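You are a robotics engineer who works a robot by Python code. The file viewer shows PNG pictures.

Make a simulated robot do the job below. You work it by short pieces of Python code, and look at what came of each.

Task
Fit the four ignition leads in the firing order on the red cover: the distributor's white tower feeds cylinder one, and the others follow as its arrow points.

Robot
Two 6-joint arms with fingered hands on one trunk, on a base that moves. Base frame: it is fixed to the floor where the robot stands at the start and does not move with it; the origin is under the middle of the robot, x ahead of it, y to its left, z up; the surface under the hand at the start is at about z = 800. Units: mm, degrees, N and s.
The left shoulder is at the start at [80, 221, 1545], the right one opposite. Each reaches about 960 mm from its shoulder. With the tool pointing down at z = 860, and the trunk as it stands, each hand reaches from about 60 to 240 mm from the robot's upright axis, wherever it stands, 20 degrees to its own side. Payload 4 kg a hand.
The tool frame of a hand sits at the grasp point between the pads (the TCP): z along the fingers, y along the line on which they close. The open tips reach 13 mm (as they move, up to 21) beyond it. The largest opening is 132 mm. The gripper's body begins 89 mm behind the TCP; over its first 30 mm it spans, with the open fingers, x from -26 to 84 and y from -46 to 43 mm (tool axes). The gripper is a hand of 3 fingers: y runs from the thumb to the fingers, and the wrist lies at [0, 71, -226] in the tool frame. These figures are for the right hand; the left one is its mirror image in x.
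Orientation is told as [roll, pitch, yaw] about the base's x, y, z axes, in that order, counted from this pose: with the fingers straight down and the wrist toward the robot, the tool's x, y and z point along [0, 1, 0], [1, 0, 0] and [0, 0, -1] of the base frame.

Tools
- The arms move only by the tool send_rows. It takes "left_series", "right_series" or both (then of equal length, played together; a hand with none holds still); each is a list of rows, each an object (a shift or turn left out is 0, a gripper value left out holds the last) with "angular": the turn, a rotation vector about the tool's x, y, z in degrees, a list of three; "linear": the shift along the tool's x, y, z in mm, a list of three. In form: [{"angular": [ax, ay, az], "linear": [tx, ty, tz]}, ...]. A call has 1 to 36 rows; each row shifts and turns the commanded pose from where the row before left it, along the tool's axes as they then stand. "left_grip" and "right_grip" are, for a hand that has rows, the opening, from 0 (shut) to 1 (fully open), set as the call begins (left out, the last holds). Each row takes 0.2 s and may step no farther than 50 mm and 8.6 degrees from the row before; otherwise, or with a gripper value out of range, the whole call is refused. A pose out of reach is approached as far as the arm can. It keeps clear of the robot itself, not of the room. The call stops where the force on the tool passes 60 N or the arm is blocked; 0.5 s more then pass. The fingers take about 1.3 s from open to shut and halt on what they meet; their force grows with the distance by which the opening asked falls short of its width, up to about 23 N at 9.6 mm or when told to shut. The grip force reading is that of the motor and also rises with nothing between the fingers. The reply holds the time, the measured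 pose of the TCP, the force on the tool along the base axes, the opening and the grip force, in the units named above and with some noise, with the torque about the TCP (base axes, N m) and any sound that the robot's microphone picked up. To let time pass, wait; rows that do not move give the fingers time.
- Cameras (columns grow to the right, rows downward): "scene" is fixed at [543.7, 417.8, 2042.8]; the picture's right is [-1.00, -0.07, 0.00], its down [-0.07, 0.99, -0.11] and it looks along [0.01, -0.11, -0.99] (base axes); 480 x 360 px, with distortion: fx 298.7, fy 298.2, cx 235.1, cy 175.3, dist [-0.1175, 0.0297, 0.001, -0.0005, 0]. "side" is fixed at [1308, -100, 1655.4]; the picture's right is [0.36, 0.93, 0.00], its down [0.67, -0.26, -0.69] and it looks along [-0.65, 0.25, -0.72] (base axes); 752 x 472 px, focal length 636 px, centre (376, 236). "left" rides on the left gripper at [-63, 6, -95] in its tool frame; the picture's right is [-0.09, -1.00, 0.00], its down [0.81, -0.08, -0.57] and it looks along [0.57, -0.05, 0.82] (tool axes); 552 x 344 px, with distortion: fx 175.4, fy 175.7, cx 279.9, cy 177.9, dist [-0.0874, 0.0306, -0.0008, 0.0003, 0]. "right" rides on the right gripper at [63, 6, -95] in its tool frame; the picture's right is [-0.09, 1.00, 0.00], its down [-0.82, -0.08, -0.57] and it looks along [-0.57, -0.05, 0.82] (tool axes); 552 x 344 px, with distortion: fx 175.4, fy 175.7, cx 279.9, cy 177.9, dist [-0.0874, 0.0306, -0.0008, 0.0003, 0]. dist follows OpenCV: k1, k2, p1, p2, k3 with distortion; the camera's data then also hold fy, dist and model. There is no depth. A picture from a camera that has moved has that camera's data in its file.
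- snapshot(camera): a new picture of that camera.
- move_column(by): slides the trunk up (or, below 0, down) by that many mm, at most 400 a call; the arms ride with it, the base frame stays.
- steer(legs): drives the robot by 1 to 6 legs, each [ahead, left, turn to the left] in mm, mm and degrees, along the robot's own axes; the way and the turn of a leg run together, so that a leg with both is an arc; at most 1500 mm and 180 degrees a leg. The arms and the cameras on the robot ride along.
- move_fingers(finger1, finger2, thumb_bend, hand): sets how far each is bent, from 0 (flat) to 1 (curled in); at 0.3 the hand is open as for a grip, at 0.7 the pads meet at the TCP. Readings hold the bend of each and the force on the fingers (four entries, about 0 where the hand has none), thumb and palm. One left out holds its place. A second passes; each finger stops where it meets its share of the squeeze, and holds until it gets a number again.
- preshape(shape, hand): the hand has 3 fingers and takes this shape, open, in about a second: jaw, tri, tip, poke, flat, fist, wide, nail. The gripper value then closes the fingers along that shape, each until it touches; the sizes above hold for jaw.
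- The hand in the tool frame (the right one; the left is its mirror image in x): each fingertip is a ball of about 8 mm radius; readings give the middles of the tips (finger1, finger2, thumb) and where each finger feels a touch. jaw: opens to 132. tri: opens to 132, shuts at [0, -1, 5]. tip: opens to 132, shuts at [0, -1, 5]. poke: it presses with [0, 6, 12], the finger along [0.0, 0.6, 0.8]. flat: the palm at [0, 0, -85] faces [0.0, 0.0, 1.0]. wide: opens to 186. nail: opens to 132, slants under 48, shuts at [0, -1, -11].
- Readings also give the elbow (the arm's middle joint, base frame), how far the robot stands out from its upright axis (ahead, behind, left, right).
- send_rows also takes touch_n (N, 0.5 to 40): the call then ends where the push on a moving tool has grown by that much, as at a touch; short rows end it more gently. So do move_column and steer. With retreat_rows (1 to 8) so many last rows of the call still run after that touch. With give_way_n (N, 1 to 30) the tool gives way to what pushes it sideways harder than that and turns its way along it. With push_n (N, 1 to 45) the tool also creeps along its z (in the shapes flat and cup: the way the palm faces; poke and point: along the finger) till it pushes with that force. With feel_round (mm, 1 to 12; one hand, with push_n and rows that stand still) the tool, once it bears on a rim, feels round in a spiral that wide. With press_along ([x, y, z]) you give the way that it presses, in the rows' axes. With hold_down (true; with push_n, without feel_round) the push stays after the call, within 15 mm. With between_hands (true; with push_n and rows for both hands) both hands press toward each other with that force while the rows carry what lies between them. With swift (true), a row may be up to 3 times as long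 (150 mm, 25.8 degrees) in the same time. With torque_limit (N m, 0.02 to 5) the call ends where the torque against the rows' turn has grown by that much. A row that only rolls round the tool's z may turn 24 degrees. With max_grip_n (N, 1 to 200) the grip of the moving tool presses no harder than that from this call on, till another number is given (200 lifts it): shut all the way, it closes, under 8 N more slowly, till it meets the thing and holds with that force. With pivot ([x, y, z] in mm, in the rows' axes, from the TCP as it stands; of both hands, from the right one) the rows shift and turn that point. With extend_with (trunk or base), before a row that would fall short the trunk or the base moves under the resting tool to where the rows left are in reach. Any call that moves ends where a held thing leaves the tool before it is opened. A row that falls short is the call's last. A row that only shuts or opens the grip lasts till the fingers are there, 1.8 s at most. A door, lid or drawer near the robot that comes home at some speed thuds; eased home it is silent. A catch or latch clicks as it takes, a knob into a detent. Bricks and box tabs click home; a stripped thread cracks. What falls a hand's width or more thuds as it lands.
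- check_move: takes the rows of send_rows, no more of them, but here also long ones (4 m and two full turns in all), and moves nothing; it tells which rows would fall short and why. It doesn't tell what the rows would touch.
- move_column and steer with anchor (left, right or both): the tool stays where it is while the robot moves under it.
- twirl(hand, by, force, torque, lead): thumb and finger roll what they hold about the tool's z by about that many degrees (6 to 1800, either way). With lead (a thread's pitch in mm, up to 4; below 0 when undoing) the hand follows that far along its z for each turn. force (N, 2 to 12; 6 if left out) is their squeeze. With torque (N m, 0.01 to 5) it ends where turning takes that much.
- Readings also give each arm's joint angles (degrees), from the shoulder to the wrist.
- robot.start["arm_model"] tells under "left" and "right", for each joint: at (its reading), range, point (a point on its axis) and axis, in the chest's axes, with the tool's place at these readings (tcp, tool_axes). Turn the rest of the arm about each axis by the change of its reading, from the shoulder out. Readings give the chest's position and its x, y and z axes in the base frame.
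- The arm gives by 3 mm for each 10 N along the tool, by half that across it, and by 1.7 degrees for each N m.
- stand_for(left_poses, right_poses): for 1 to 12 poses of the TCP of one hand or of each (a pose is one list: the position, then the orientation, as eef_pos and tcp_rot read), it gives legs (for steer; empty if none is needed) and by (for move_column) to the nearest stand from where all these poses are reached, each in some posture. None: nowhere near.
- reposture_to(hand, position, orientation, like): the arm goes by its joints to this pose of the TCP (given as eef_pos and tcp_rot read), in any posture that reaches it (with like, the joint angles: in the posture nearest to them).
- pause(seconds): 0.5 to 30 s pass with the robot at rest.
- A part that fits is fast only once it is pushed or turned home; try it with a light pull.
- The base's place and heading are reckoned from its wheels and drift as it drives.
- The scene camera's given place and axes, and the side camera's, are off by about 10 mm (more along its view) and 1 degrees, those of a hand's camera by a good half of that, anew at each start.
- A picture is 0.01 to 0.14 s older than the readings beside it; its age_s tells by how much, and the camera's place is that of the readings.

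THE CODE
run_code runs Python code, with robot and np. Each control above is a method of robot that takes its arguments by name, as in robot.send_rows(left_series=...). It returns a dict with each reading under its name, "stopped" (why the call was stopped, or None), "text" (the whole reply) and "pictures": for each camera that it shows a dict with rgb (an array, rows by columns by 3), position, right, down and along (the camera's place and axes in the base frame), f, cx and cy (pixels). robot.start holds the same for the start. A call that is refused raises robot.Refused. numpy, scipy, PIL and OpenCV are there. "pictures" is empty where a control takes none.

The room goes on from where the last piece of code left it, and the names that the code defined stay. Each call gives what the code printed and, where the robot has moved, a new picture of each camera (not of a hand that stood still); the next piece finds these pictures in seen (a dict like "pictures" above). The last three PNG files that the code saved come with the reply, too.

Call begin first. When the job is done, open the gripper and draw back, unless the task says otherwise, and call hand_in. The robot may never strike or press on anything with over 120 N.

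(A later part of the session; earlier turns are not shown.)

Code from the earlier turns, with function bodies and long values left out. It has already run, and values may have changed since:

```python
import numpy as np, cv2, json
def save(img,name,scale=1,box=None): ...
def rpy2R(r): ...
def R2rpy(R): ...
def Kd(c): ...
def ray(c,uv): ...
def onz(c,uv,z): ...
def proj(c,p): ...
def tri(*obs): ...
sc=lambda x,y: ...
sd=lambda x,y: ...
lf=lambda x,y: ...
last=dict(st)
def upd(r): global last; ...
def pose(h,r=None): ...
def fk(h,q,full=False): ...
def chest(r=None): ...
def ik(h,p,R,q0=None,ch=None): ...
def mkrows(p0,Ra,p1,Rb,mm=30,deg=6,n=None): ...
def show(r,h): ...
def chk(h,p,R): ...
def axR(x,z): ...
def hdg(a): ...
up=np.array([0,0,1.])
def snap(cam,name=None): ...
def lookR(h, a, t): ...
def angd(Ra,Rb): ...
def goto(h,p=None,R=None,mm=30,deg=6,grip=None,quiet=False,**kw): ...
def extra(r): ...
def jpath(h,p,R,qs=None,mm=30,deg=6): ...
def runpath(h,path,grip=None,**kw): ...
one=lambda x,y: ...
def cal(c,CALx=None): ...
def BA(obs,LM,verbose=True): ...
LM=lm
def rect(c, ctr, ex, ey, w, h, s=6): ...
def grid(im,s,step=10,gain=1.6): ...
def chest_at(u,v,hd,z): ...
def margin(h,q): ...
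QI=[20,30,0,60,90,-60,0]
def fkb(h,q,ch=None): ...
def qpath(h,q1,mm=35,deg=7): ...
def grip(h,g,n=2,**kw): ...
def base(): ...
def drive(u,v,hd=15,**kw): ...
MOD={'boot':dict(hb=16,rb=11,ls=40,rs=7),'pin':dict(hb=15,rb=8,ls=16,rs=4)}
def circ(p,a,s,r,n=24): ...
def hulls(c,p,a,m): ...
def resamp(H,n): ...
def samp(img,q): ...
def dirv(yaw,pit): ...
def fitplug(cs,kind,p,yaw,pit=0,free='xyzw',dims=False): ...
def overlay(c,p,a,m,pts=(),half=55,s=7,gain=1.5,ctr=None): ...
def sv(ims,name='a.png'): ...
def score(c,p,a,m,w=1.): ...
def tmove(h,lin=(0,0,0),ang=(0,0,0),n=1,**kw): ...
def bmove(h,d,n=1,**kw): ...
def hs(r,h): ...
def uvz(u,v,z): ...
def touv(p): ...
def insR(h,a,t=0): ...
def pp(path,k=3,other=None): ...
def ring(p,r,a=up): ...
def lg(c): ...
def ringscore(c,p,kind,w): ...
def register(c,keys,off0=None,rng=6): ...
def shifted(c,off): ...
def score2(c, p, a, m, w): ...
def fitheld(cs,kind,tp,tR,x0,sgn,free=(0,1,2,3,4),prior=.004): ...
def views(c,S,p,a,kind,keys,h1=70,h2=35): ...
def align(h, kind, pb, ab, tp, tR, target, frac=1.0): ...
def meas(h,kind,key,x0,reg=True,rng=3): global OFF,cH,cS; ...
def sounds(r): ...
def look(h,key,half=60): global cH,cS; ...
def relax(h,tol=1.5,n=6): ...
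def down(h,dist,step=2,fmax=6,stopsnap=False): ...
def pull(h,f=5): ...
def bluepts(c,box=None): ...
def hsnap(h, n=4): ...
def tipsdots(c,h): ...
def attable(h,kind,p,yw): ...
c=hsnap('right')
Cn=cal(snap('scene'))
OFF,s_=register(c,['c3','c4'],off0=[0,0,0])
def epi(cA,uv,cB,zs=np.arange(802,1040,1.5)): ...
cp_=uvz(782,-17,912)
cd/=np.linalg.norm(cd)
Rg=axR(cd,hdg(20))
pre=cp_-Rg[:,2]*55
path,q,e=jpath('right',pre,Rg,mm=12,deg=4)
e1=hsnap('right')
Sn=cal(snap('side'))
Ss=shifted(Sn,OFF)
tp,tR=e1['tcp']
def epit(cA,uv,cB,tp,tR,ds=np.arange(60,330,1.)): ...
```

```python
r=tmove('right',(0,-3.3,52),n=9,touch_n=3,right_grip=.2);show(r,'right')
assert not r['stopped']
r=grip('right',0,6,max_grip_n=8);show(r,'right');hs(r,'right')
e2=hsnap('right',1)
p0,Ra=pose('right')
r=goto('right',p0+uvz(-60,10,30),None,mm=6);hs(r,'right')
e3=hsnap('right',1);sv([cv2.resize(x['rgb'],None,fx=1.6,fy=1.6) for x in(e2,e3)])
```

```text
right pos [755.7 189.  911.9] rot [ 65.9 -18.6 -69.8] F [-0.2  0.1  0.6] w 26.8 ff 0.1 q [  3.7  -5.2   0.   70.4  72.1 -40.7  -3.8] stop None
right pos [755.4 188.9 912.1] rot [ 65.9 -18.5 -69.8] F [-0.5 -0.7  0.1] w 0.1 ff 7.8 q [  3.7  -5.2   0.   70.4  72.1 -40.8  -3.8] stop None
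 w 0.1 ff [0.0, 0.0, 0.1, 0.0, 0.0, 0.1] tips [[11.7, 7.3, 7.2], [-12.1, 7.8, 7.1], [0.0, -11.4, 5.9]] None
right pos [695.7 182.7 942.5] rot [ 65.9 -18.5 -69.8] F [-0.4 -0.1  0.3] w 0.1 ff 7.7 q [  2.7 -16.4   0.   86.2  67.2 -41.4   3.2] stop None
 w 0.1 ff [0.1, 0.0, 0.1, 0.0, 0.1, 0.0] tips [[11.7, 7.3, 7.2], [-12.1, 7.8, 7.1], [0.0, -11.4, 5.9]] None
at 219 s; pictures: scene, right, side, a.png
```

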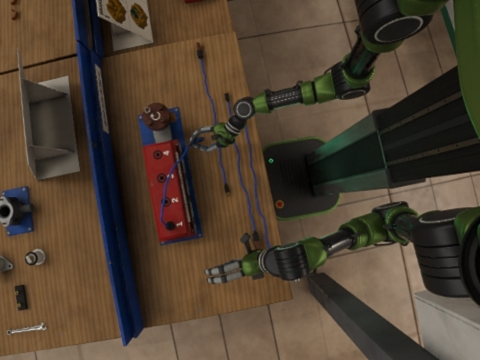

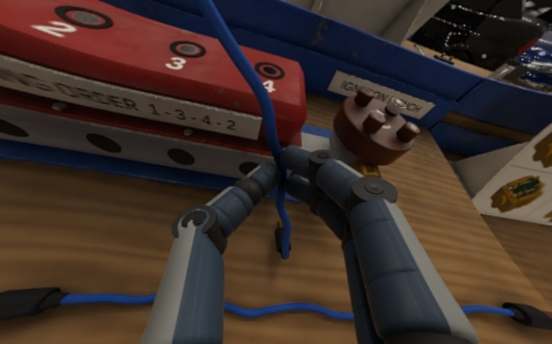

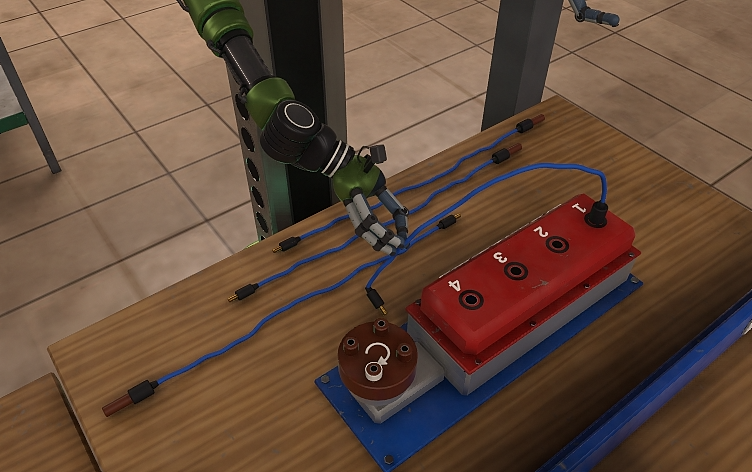

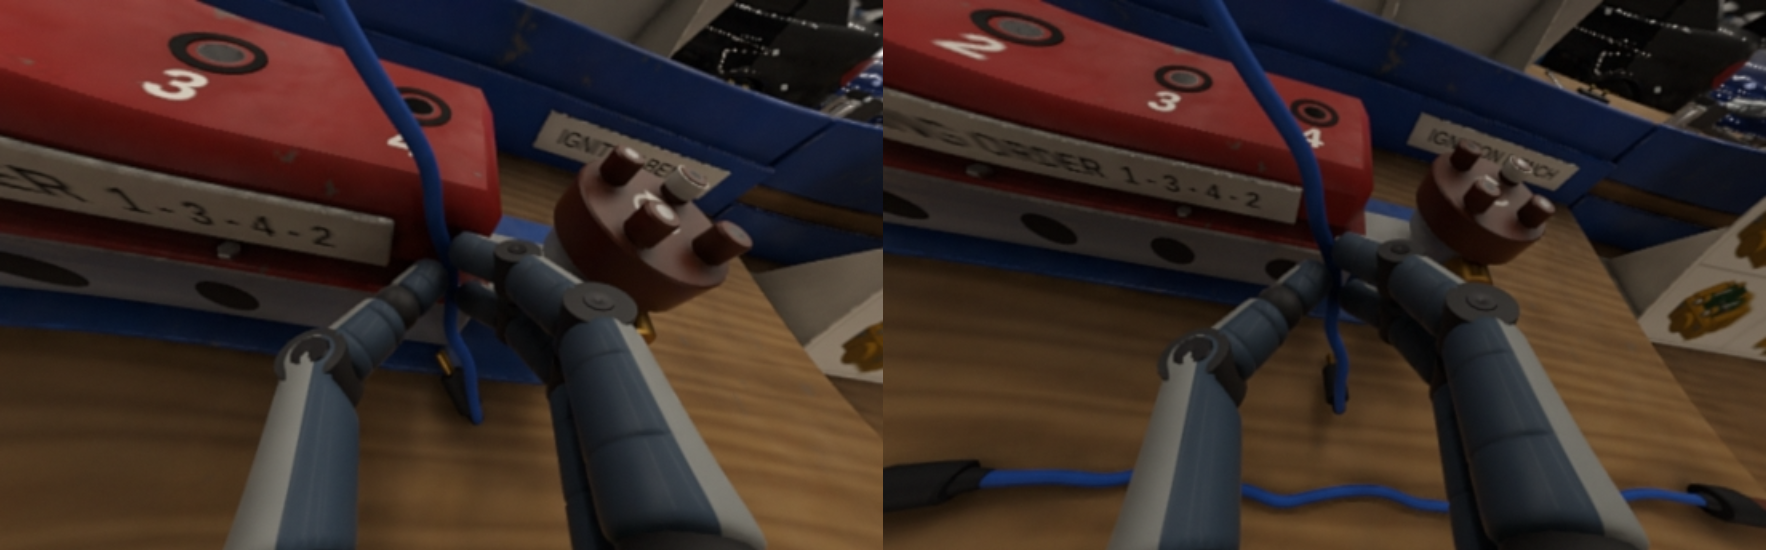

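```python
r=grip('right',0,2,max_grip_n=15);hs(r,'right')
Rh=axR(uvz(.15,.9,.4),uvz(.75,0,-.6))
path,q,e=jpath('right',uvz(715,-10,1010),Rh,mm=8,deg=3);print(q,e);pp(path)
assert e<1 and max(touv(a)[0] for a,_ in path)<750
r=runpath('right',path);hs(r,'right')
```

```text
w 0.1 ff [0.0, 0.1, 0.1, 0.1, 0.0, 0.0] tips [[11.7, 7.3, 7.2], [-12.1, 7.3, 6.2], [-0.7, -10.1, 5.8]] None
[  3.1 -12.8   0.  106.8  22.2 -80.7   6.8] 2.176214602647861e-12
  uvz [719.3  -3.7 942.4] x [28.3 41.3 86.6] z [ 90.1  19.4 -38.7] 
  uvz [724.9  10.9 959.5] x [20.  51.  83.7] z [ 88.3  27.7 -37.9] 
  uvz [727.   20.3 973.1] x [11.9 60.5 78.7] z [ 85.5  34.1 -39.1] 
  uvz [726.4  23.4 983.6] x [ 4.6 69.4 71.8] z [ 82.3  38.1 -42.1] 
  uvz [723.8  18.8 992.9] x [-1.9 78.3 62.2] z [ 79.1  39.2 -46.9] 
  uvz [ 719.6    6.2 1001.7] x [-6.6 85.9 50.8] z [ 76.5  37.  -52.7] 
  uvz [ 715.1  -10.  1010. ] x [-8.8 91.2 40.2] z [ 74.9  32.7 -57.6] 
  uvz [ 715.1  -10.  1010. ] x [-8.8 91.2 40.2] z [ 74.9  32.7 -57.6] 
right pos [ 691.7  174.  1009.2] rot [ 35.1 -45.4 -21.3] F [ 0.  -0.2 -0.1] w 0.1 ff 15.4 q [  3.2 -13.6   0.  107.7  22.4 -80.3   6.8] stop None
 w 0.1 ff [0.0, 0.0, 0.0, 0.1, 0.0, 0.0] tips [[11.7, 6.9, 6.4], [-12.3, 6.9, 6.0], [-0.7, -10.1, 5.8]] None
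at 224 s; pictures: scene, right, side
```

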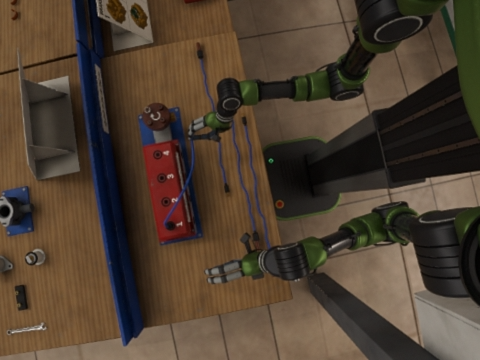

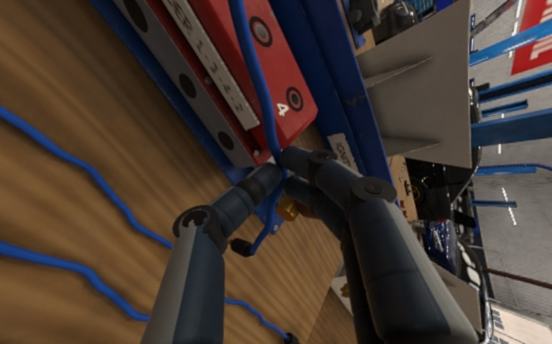

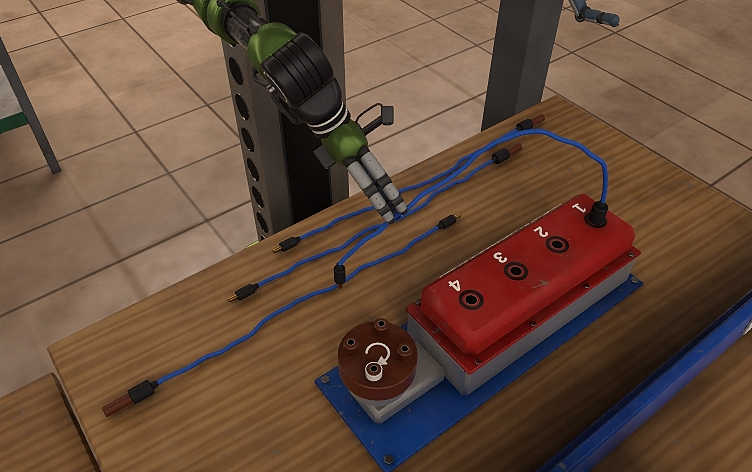

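```python
e4=hsnap('right',2);Sn=cal(snap('side'));Ss=shifted(Sn,OFF)
ph,er=tri((e4,(240,246)),(Ss,(339,273)));print('hanging body',touv(ph),er)
p0,Ra=pose('right')
d=uvz(690-touv(ph)[0],-25,0)+up*(800+31+3-ph[2]);print(d)
r=goto('right',p0+d,None,mm=5)
Sa=snap('side')
p0,Ra=pose('right')
r=goto('right',p0+uvz(0,35,-35),None,mm=3)
Sb=snap('side')
sv([overlay(x,None,None,None,half=70,s=6,ctr=(370,290)) for x in(Sa,Sb)])
```

```text
hanging body [685.6 -92.6 899.7] [3.1 3.1]
[ 10.7 -23.  -65.7]
right pos [704.2 152.1 942.3] rot [ 35.2 -45.3 -21.3] F [-0.2 -0.8 -0.4] w 0.1 ff 13.9 q [  7.8 -11.2   0.   94.2  24.4 -72.1  -2. ] stop None
right pos [694.2 185.5 907.2] rot [ 35.1 -45.4 -21.4] F [ 0.1  0.  -0.6] w 0.1 ff 15.4 q [  1.2 -10.2   0.   87.5  24.1 -64.1   1.9] stop None
at 232 s; pictures: scene, right, side, a.png
```

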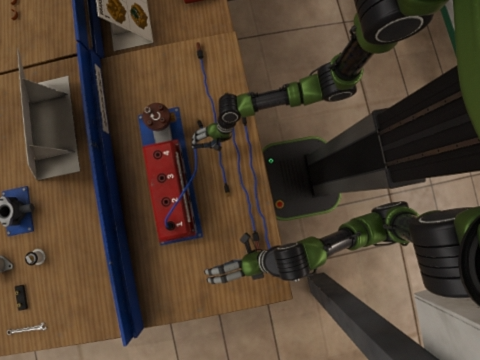

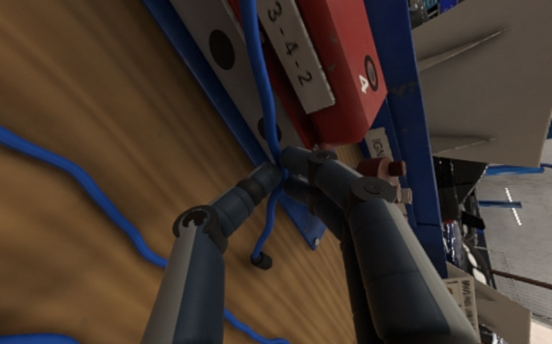

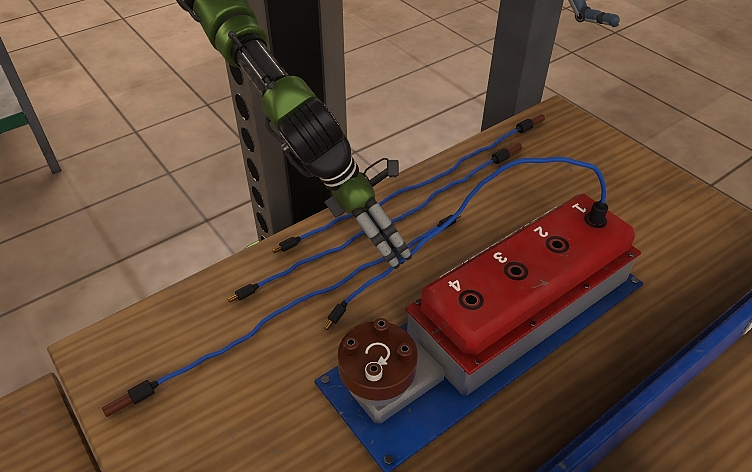

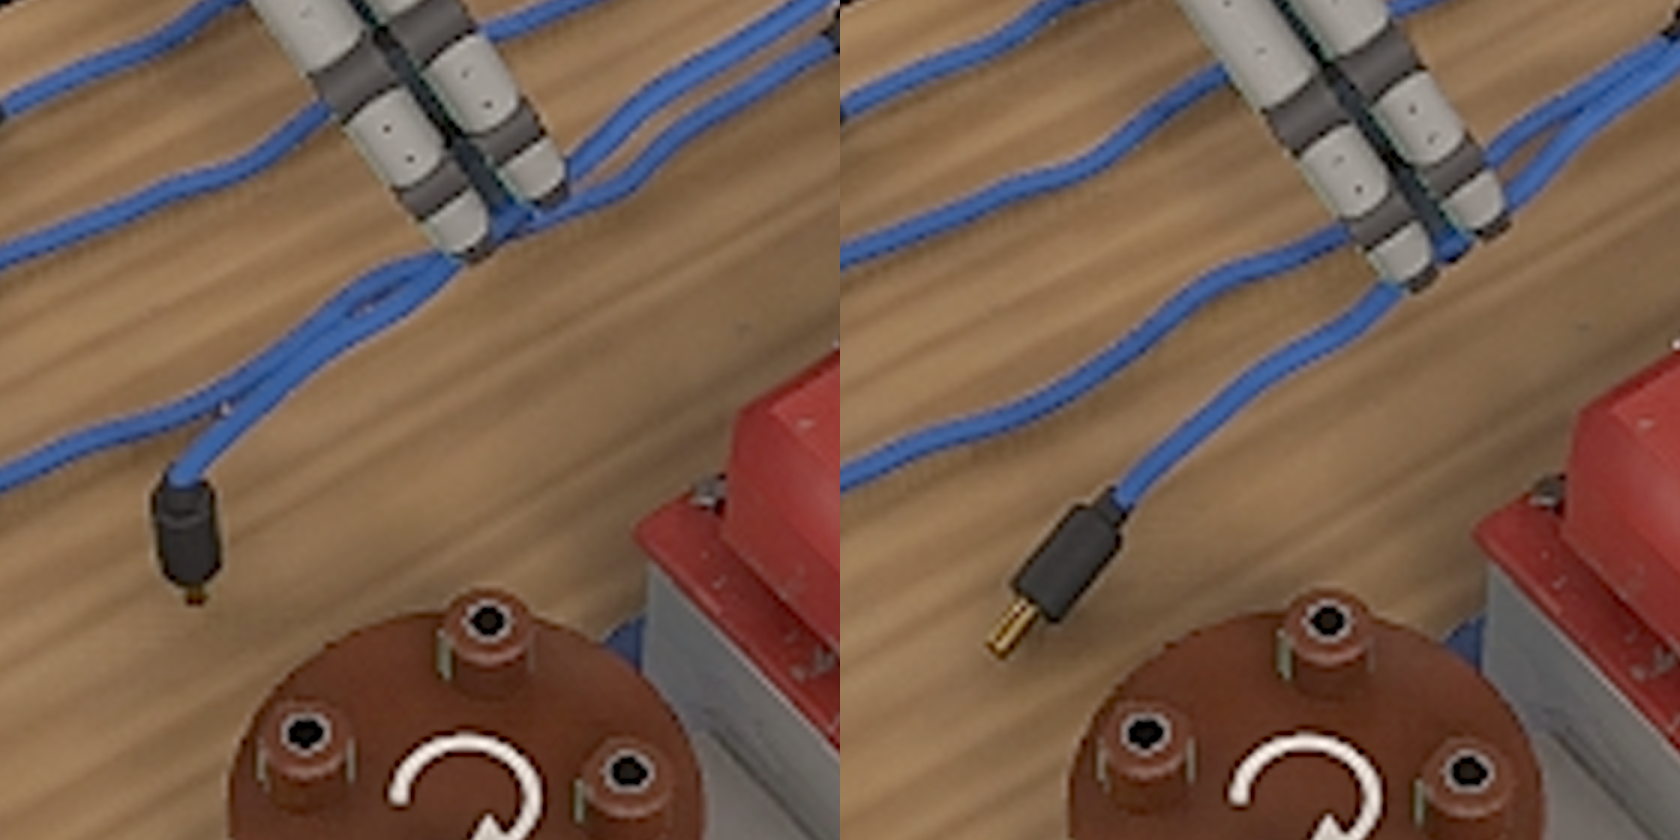

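```python
p0,Ra=pose('right')
r=goto('right',p0+uvz(5,30,-22),None,mm=3)
Sa=snap('side')
r=grip('right',.12,3);r=grip('right',.35,4)
r=tmove('right',(0,0,-70),n=8);show(r,'right')
Sb=snap('side')
sv([overlay(x,None,None,None,half=70,s=6,ctr=(370,290)) for x in(Sa,Sb)])
```

```text
right pos [691.6 215.4 886.6] rot [ 35.1 -45.4 -21.3] F [ 0.4  0.4 -0.6] w 0.1 ff 14.8 q [ -4.5  -8.1   0.   81.7  23.5 -58.5   5.9] stop None
right pos [641.1 194.  925.8] rot [ 35.1 -45.5 -21.3] F [-0.2 -0.3  0.6] w 45.4 ff 0.1 q [ -3.6 -18.3   0.   97.3  22.6 -63.8   7.4] stop None
at 241 s; pictures: scene, right, side, a.png
```

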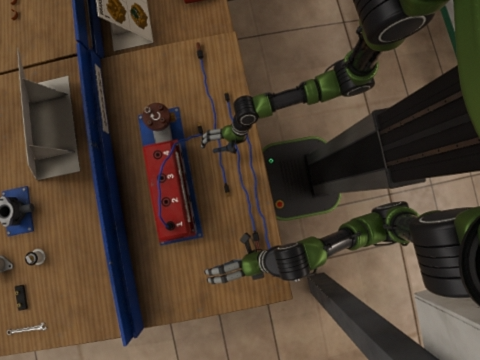

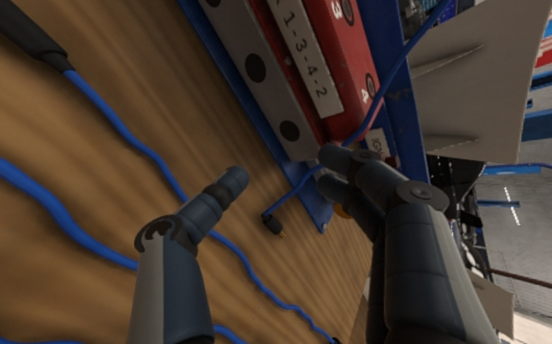

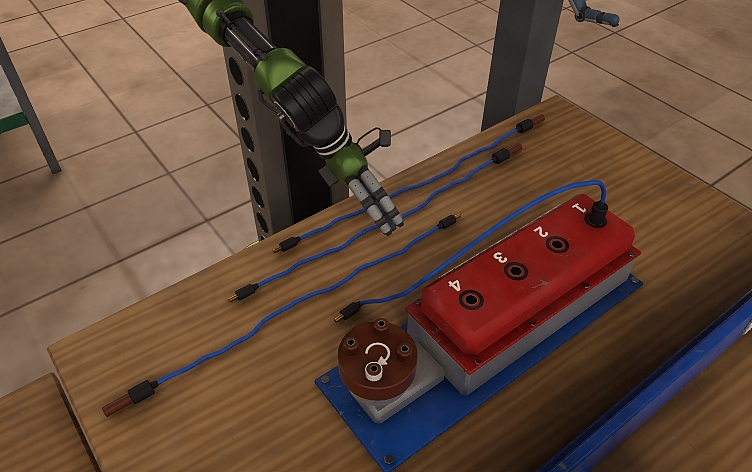

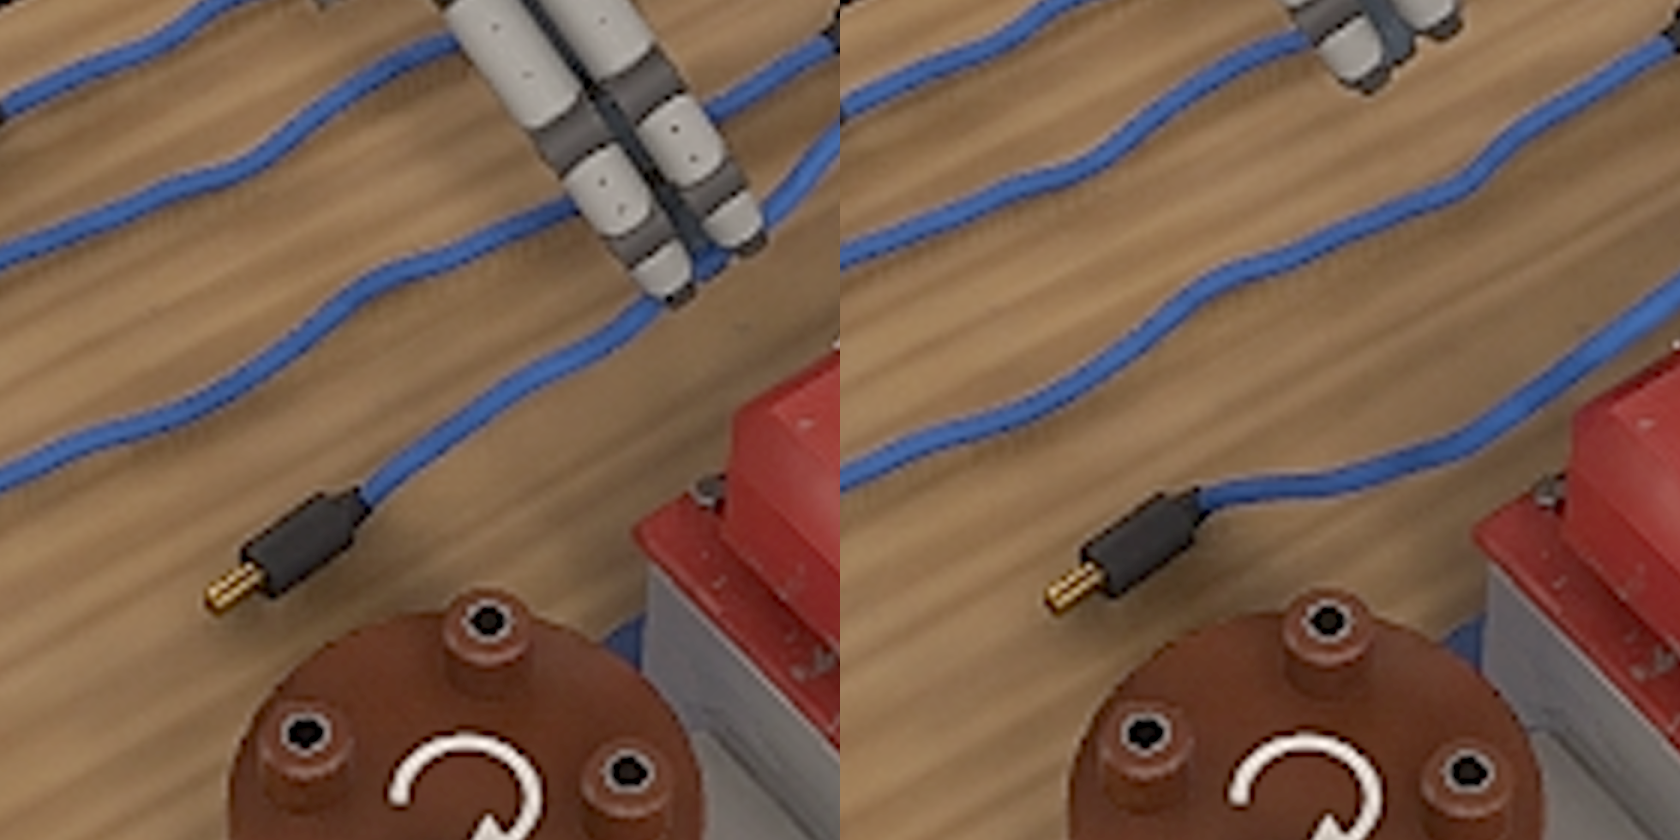

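```python
Sn=cal(snap('side'));Ss=shifted(Sn,OFF)
p=onz(Ss,(350,310),808.5)
pA,ywA,_,m,s=fitplug([Ss],'pin',p,-72,free='xyw');print(pA,touv(pA),ywA,s)
Rp=rpy2R([0,0,ywA+90])
path,q,e=jpath('right',pA+[-8,-8,55],[0,-5,ywA+90],qs=[0,25,0,50,0,-100,0],mm=15,deg=4);print(q,e,last['chest position']);pp(path)
assert e<1 and max(touv(a)[0] for a,_ in path)<735 and min(a[2] for a,_ in path)>845
r=runpath('right',path)
upd(robot.preshape(shape='nail',hand='right'));r=grip('right',.22,6);hs(r,'right')
d1=hsnap('right')
p,yw,pt,m,s=fitplug([d1],'pin',pA,ywA,free='xyw');print(p,yw,s)
sv([overlay(d1,p,dirv(yw,0),m,pts=tipsdots(d1,'right'),half=70,s=6,gain=1.9)])
```

```text
[690.2 100.9 808.5] [692.8 -81.2 808.5] -57.718598649504635 0.5340354409049208
[   2.4   15.9    0.    57.5  -12.1 -106.4  -20.5] 4.3125280023048035e-12 [151.2, 223.7, 1577.4]
  uvz [669.5  21.5 925.8] x [-8.5 91.1 40.3] z [ 75.3  32.4 -57.3] 
  uvz [678.7  12.2 893.8] x [-17.6  94.3  28.2] z [ 66.5  32.5 -67.2] 
  uvz [684.9  -2.8 868.8] x [-26.8  94.7  17.5] z [ 55.9  30.1 -77.2] 
  uvz [687.7 -22.6 853.1] x [-35.7  93.    9.1] z [ 43.8  25.3 -86.2] 
  uvz [687.7 -46.  848.1] x [-43.6  89.9   3.5] z [ 30.5  18.4 -93.4] 
  uvz [684.9 -73.7 855.5] x [-50.8  86.2   0.4] z [ 14.9   9.3 -98.5] 
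  uvz [683.  -86.8 863.5] x [-53.4  84.5  -0. ] z [  7.4   4.7 -99.6] 
right pos [681.2  93.4 864.1] rot [-0.1 -4.9 32.2] F [ 0.1  0.6 -0.8] w 45.6 ff 0.0 q [   2.2   14.5    0.    60.2  -12.1 -107.5  -20.5] stop None
 w 28.8 ff [0.0, 0.0, 0.0, 0.0, 0.0, 0.0] tips [[11.7, 21.7, -10.8], [-11.8, 22.1, -11.3], [0.5, -23.1, -12.2]] None
[698.4 100.6 808.5] -67.374187556176 0.47705857951716985
at 249 s; pictures: scene, right, side, a.png
```

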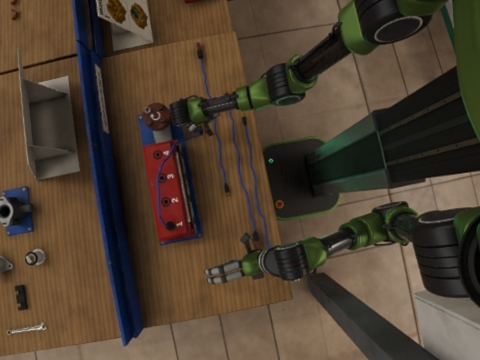

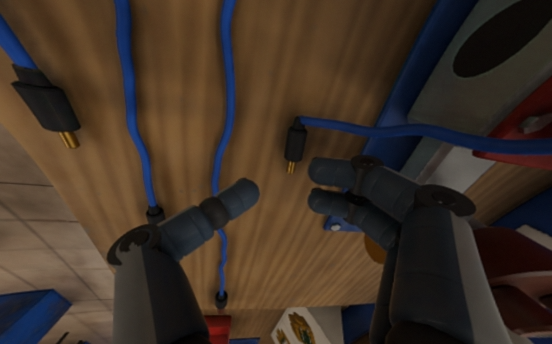

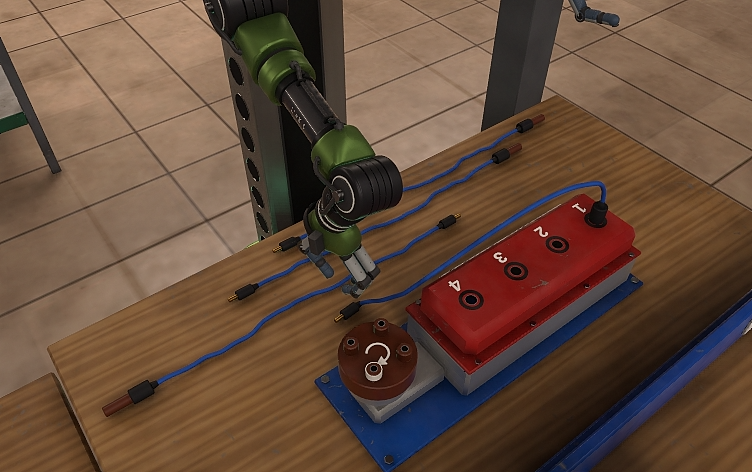

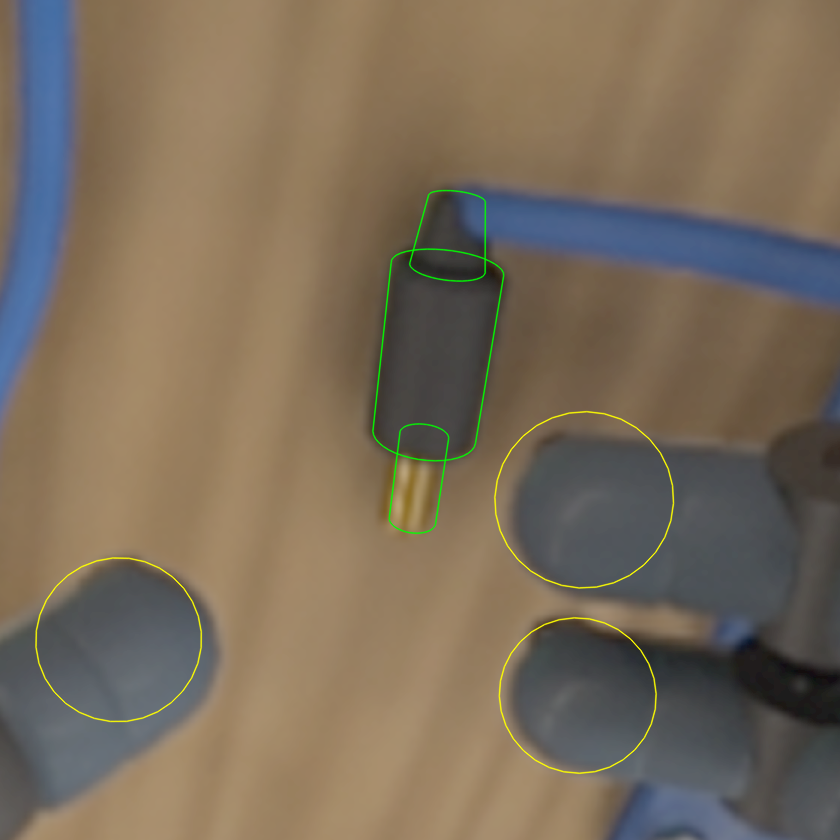

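```python
r=upd(robot.move_column(by=-38))
Rp=rpy2R([0,0,yw+90])
r=goto('right',[p[0],p[1],820],Rp,mm=6,deg=2)
d2=hsnap('right');p,yw,pt,m,s=fitplug([d2],'pin',p,yw,free='xyw');print(p,yw,s)
Rp=rpy2R([0,0,yw+90]);t=p+Rp[:,0]*.5
r=goto('right',[t[0],t[1],808],Rp,mm=4,touch_n=3)
if not r['stopped']:r=goto('right',[t[0],t[1],790],Rp,mm=1.5,touch_n=3)
hs(r,'right')
p4,yw4=attable('right','pin',p,yw)
```

```text
right pos [698.1  98.8 820.4] rot [ 0.3  0.  22.9] F [-0.7 -0.6 -1.2] w 28.8 ff 0.1 q [   2.6   24.7    0.    42.4   -7.4 -106.3  -11. ] stop None
[697.2  99.5 808.5] -68.42101751742015 0.428554128682927
right pos [697.9 101.5 808.7] rot [-0.3 -0.1 21.5] F [ 0.3 -0.3  0. ] w 28.8 ff 0.0 q [   2.5   26.1    0.    38.1   -6.6 -103.4   -9. ] stop None
right pos [697.1 100.1 798.5] rot [-0.3 -0.1 21.5] F [-0.2  0.2  0.7] w 29.4 ff 0.1 q [   2.5   28.     0.    32.8   -6.6 -100.    -8.7] stop stopped in row 10 (right hand): the force on the tool changed by as much as was asked; the commanded pose now lies on the row's line, as far along as the tool got
 w 29.4 ff [0.0, 0.0, 0.0, 0.0, 0.4, 0.1] tips [[11.7, 21.7, -10.8], [-11.8, 22.1, -11.3], [0.5, -23.5, -12.2]] [None, None, [2.6, -22.5, -1.0]]
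plug [697.3 100.4 808.5] -68.3580114837288 in tool [  0.1   0.5 -10. ] [-100.     0.2    0.4] tcp [696.8 100.1 798.5]
at 255 s; pictures: scene, right, left, side, a.png
```

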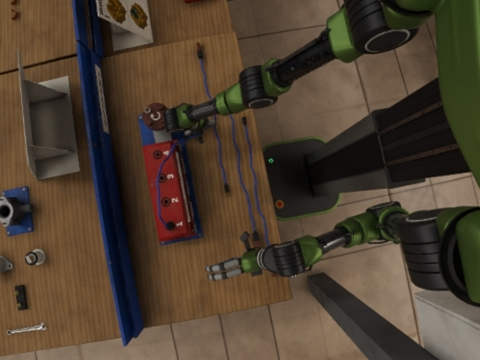

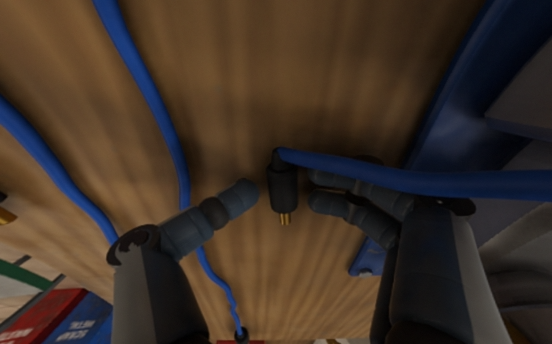

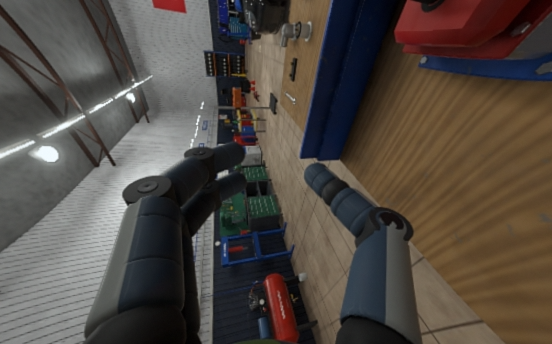

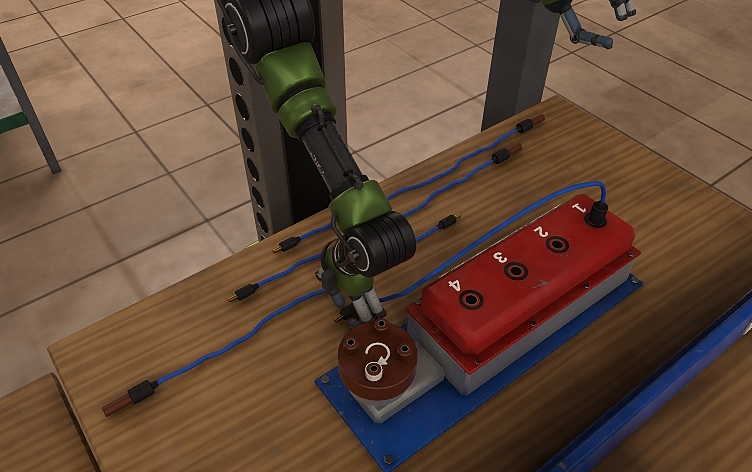

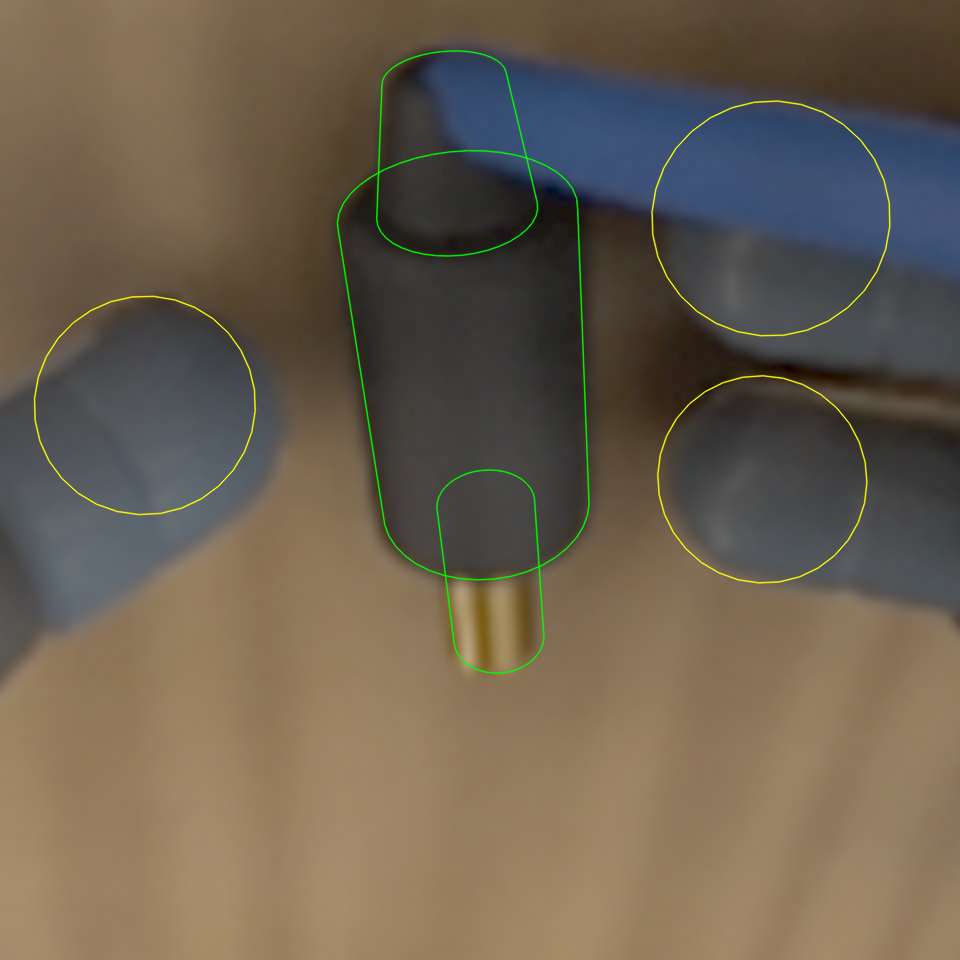

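```python
r=tmove('right',(.8,0,0))
r=grip('right',0,6,max_grip_n=5,push_n=3);show(r,'right');hs(r,'right')
r=upd(robot.move_column(by=12));show(r,'right');hs(r,'right')
ims=[]
def inhand(h,kind,z0,free=(0,1,3)):
    c=hsnap(h,2);tp,tR=c['tcp']
    pb,ab,xb=fitheld([c],kind,tp,tR,[0,0,z0,0,0],1 if h=='left' else -1,free=free,prior=.001)
    print('inhand',xb,'w',last[h+'_grip_width'],last[h+'_finger forces'],last[h+'_fingertips'],last.get(h+'_touch'))
    return overlay(c,tp+tR@[0,0,z0],tR[:,0]*(1 if h=='left' else -1),MOD[kind],half=45,s=6,gain=1.9)
ims.append(inhand('right','pin',-10))
r=grip('right',0,2,max_grip_n=10);upd(robot.pause(seconds=2));ims.append(inhand('right','pin',-10))
upd(robot.pause(seconds=8));ims.append(inhand('right','pin',-10))
sv(ims)
```

```text
right pos [696.5 100.7 798. ] rot [-0.3 -0.2 21.5] F [-1.5 -1.3  4.4] w 14.0 ff 5.3 q [  2.4  28.7   0.   31.2  -6.5 -99.2  -8.5] stop None
 w 14.0 ff [1.9, 2.5, 0.0, 0.0, 7.3, 0.1] tips [[12.1, 14.7, -10.3], [-11.4, 13.7, -11.5], [-0.4, -15.3, -12.9]] [[12.3, 8.6, -11.9], [-11.3, 8.3, -10.7], [-0.2, -10.6, -10.3]]
right pos [697.2 100.8 808.5] rot [-0.3 -0.2 21.5] F [ 0.5 -0.3  0.7] w 13.3 ff 4.8 q [  2.5  28.2   0.   32.1  -6.5 -99.6  -8.6] stop None
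 w 13.3 ff [2.1, 2.1, 0.0, 0.0, 4.3, 0.1] tips [[12.1, 14.7, -10.3], [-11.4, 13.7, -11.5], [0.0, -16.1, -13.3]] [[11.8, 7.5, -11.4], [-11.3, 8.3, -10.6], [0.6, -9.0, -11.9]]
inhand [ -1.    0.4 -10.    1.2   0. ] w 13.3 [2.1, 2.1, 0.0, 0.0, 4.3, 0.1] [[12.1, 14.7, -10.3], [-11.4, 13.7, -11.5], [0.0, -16.1, -13.3]] [[11.8, 7.5, -11.4], [-11.3, 8.3, -10.6], [0.6, -9.0, -11.9]]
inhand [ -1.3   0.6 -10.    1.    0. ] w 13.3 [4.2, 4.2, 0.0, 0.1, 8.3, 0.1] [[12.1, 13.3, -10.9], [-11.4, 13.7, -11.5], [-0.6, -14.7, -13.5]] [[11.1, 7.6, -11.3], [-10.9, 8.6, -11.0], [-0.1, -8.7, -11.9]]
inhand [ -1.4   0.6 -10.    1.1   0. ] w 13.3 [4.1, 4.1, 0.1, 0.0, 8.4, 0.0] [[12.1, 13.3, -10.9], [-11.4, 13.7, -11.5], [-0.6, -14.7, -13.5]] [[11.4, 7.9, -12.1], [-10.4, 8.2, -11.1], [0.1, -8.3, -11.5]]
at 270 s; pictures: scene, right, left, side, a.png
```

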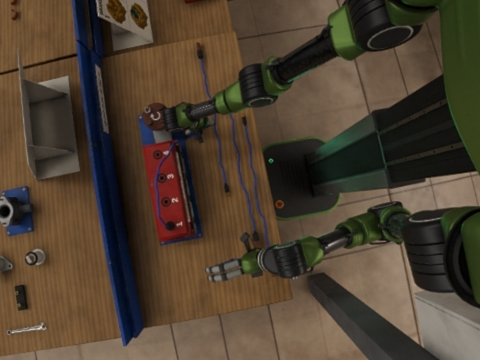

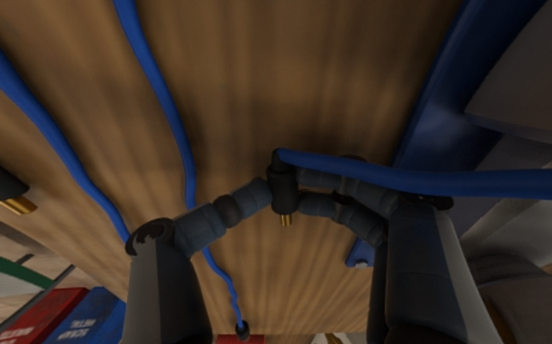

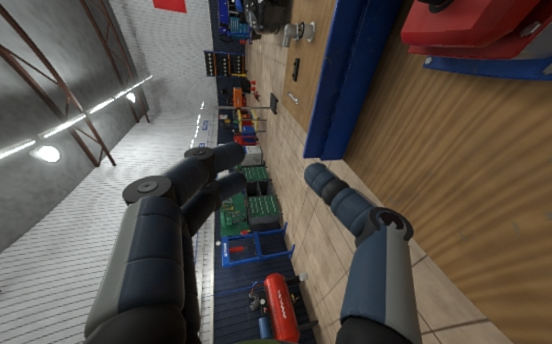

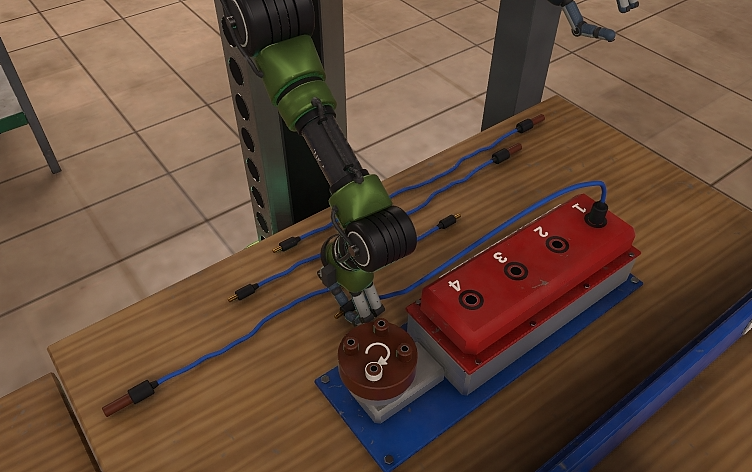

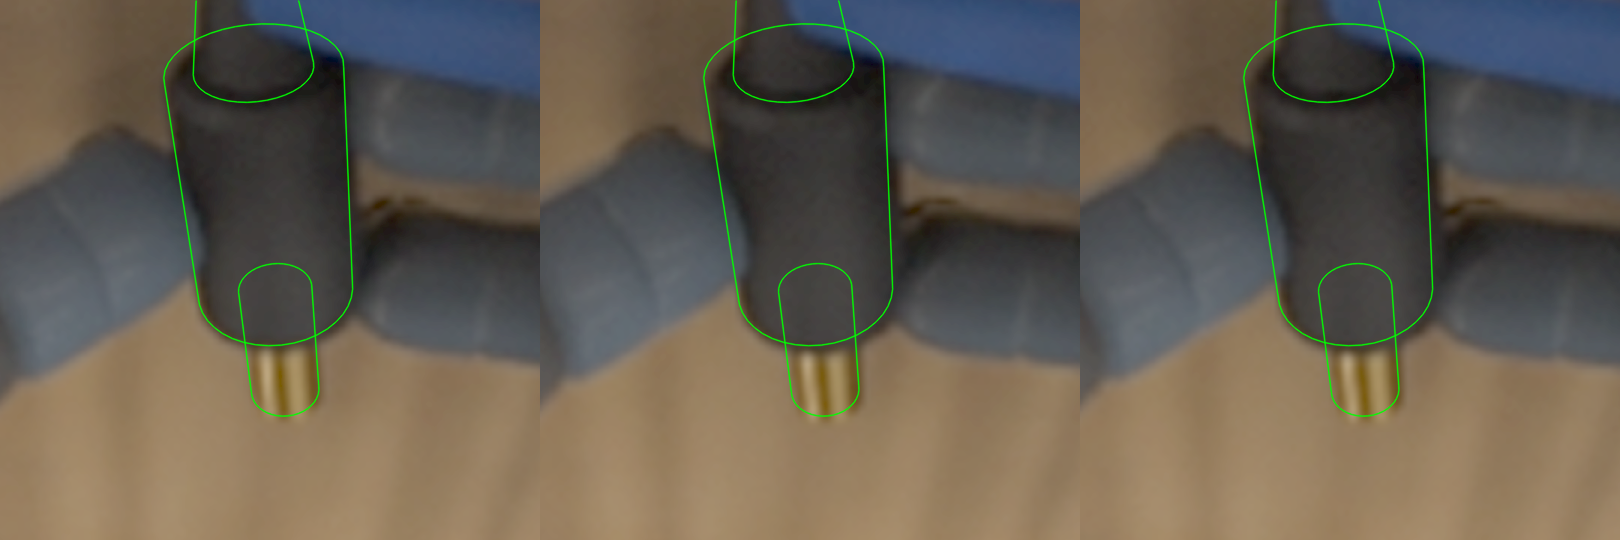

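```python
r=grip('right',0,2,max_grip_n=12)
r=upd(robot.move_column(by=26));print(r['chest position'])
r=goto('right',uvz(692,-85,862),[0,-4,20],mm=6)
path,q,e=jpath('right',uvz(715,-100,1000),[0,-55,15],mm=10,deg=3);print(q,e);pp(path,4,LM['c1']+[0,0,40])
assert e<1 and min(a[2] for a,_ in path)>850 and max(touv(a)[0] for a,_ in path if a[2]<990)<745
r=runpath('right',path)
sv([inhand('right','pin',-10)])
```

```text
[152.7, 222.4, 1579.4]
right pos [690.3  96.5 863.2] rot [ 0.3 -3.8 20. ] F [0.2 0.1 0.2] w 13.0 ff 12.0 q [   3.5   18.4    0.    53.8   -5.5 -107.9   -9.6] stop None
[  9.2 -12.7   0.  106.    2.6 -78.6 -10.3] 3.093505618458975e-13
  uvz [691.8 -85.5 863.2] x [-34.2  94.    0.5] z [  6.    2.8 -99.8] 422
  uvz [704.4 -88.3 867.3] x [-32.6  94.5   0.7] z [ 24.4   9.1 -96.6] 419
  uvz [713.8 -91.4 886.4] x [-30.9  95.1   0.7] z [ 42.   14.3 -89.6] 414
  uvz [718.8 -94.8 920.2] x [-29.   95.7   0.5] z [ 58.3  18.1 -79.2] 409
  uvz [718.7 -97.6 958.4] x [-27.4  96.2   0.2] z [ 70.1  20.1 -68.4] 408
  uvz [715.5 -99.8 995.8] x [-26.   96.6   0. ] z [ 78.3  21.1 -58.5] 412
  uvz [ 715. -100. 1000.] x [-25.9  96.6  -0. ] z [ 79.1  21.2 -57.4] 412
right pos [ 717.3   90.2 1000. ] rot [ -0.4 -54.7  15.5] F [-0.1 -0.3 -1. ] w 13.0 ff 12.2 q [  9.5 -12.8   0.  106.4   2.6 -79.1 -10.8] stop None
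inhand [ -1.1   0.8 -10.    0.3   0. ] w 13.0 [4.7, 4.8, 0.0, 0.0, 9.8, 0.1] [[12.1, 13.3, -10.9], [-11.4, 13.7, -11.5], [0.3, -14.5, -12.5]] [[12.4, 8.2, -11.8], [-12.0, 8.1, -11.3], [-0.4, -7.8, -11.8]]
at 278 s; pictures: scene, right, left, side, a.png
```

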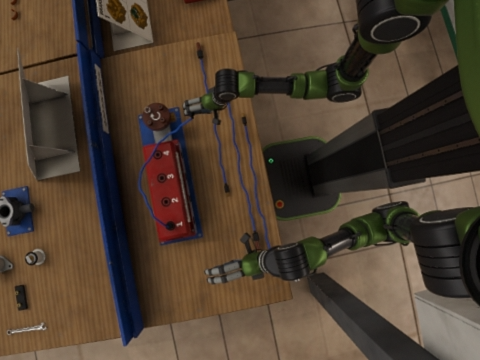

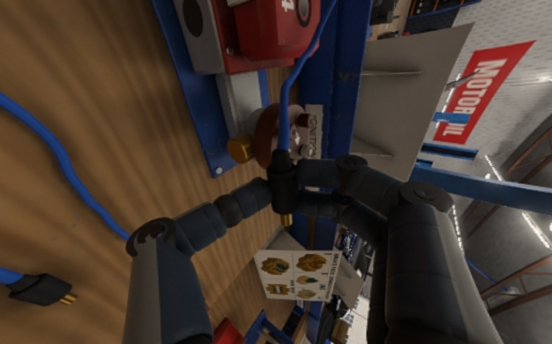

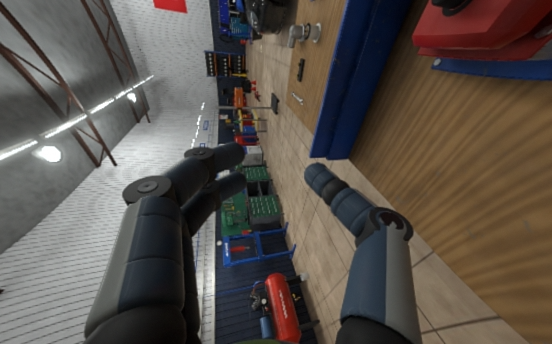

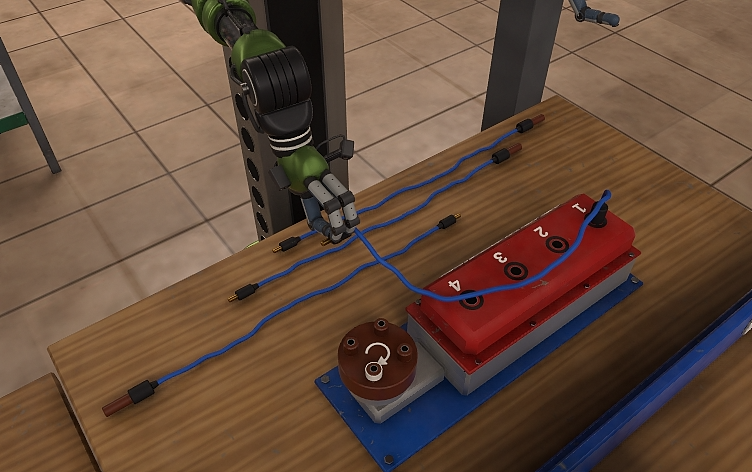

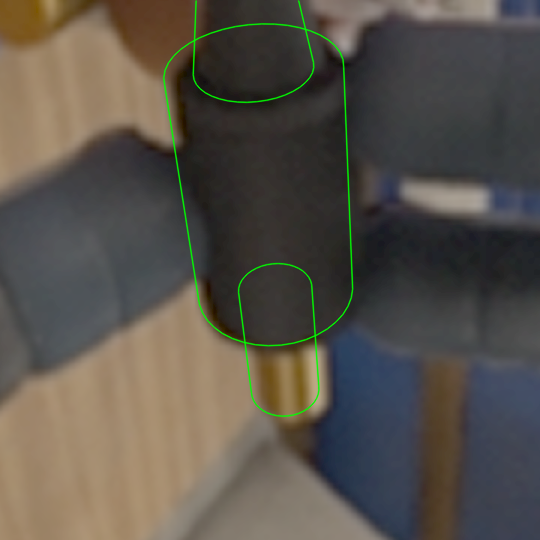

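```python
path,q,e=jpath('right',uvz(770,-130,1050),insR('right',35),qs=QI,mm=10,deg=3.5);print(q,e);pp(path,4,LM['c1']+[0,0,40])
assert e<1 and min(a[2] for a,_ in path)>975 and max(touv(a)[0] for a,_ in path)<800
r=runpath('right',path);assert not r['stopped']
i1=inhand('right','pin',-10)
r=upd(robot.move_column(by=-140,anchor='right'));show(r,'right');print(r['chest position'],r['left_eef_pos'])
Ri=insR('right',35)
r=goto('right',LM['t1']+OFF+[0,0,30+28]+Ri[:,2]*0,Ri,mm=10)
def meas(h,kind,key,x0,reg=True,rng=3,keys=None,side=True):
    global OFF,cH,cS
    cH=hsnap(h);cS=cal(snap('side'))
    tp,tR=cH['tcp']
    if reg:
        OFF,sc_=register(cH,keys or [key],rng=rng)
    pb,ab,xb=fitheld([cH]+([shifted(cS,OFF)] if side else []),kind,tp,tR,x0,1 if h=='left' else -1)
    tip=pb+ab*(MOD[kind]['hb']+MOD[kind]['ls'])
    print('OFF',OFF,'inhand',xb,'axis',ab*100,'tip-socket',tip-LM[key]-OFF)
    sv(views(cH,cS,pb,ab,kind,keys or [key],70,42 if kind=='boot' else 35))
    return pb,ab,xb,tp,tR
pb,ab,xb,tp,tR=meas('right','pin','t1',[-1,.7,-11,0,0],rng=4.5,keys=['t1','t2','t3','t4'])
```

```text
[ 35.6   6.1   0.   62.5  87.5 -96.  -21.4] 2.814714797906585e-13
  uvz [715.8 -98.8 999.1] x [-26.3  96.5  -0.3] z [ 78.7  21.3 -57.9] 411
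  uvz [716.8 -83.3 973.5] x [-22.7  95.   21.3] z [ 73.   31.1 -60.8] 395
  uvz [720.5 -69.5 960.7] x [-17.   89.1  42.2] z [ 68.9  41.4 -59.5] 381
  uvz [727.4 -60.3 960. ] x [-10.5  78.5  61.1] z [ 67.  51. -54.] 370
  uvz [737.3 -59.  970.4] x [-4.2 63.6 77.1] z [ 67.5  58.7 -44.7] 365
  uvz [749.1 -68.  989.9] x [ 0.4 45.2 89.2] z [ 70.5  63.1 -32.3] 370
  uvz [ 760.6  -89.4 1015.9] x [ 2.3 24.5 96.9] z [ 75.3  63.3 -17.8] 389
  uvz [ 767.8 -115.5 1039.1] x [ 1.3  7.6 99.7] z [79.8 60.  -5.6] 415
  uvz [ 770. -130. 1050.] x [  0.  -0. 100.] z [81.9 57.4  0. ] 431
Traceback (most recent call last):
  File "code51", line 3, in <module>
    assert e<1 and min(a[2] for a,_ in path)>975 and max(touv(a)[0] for a,_ in path)<800
           ^^^^^^^^^^^^^^^^^^^^^^^^^^^^^^^^^^^^^^^^^^^^^^^^^^^^^^^^^^^^^^^^^^^^^^^^^^^^^
AssertionError
at 278 s; pictures: none, as the robot has not moved
```

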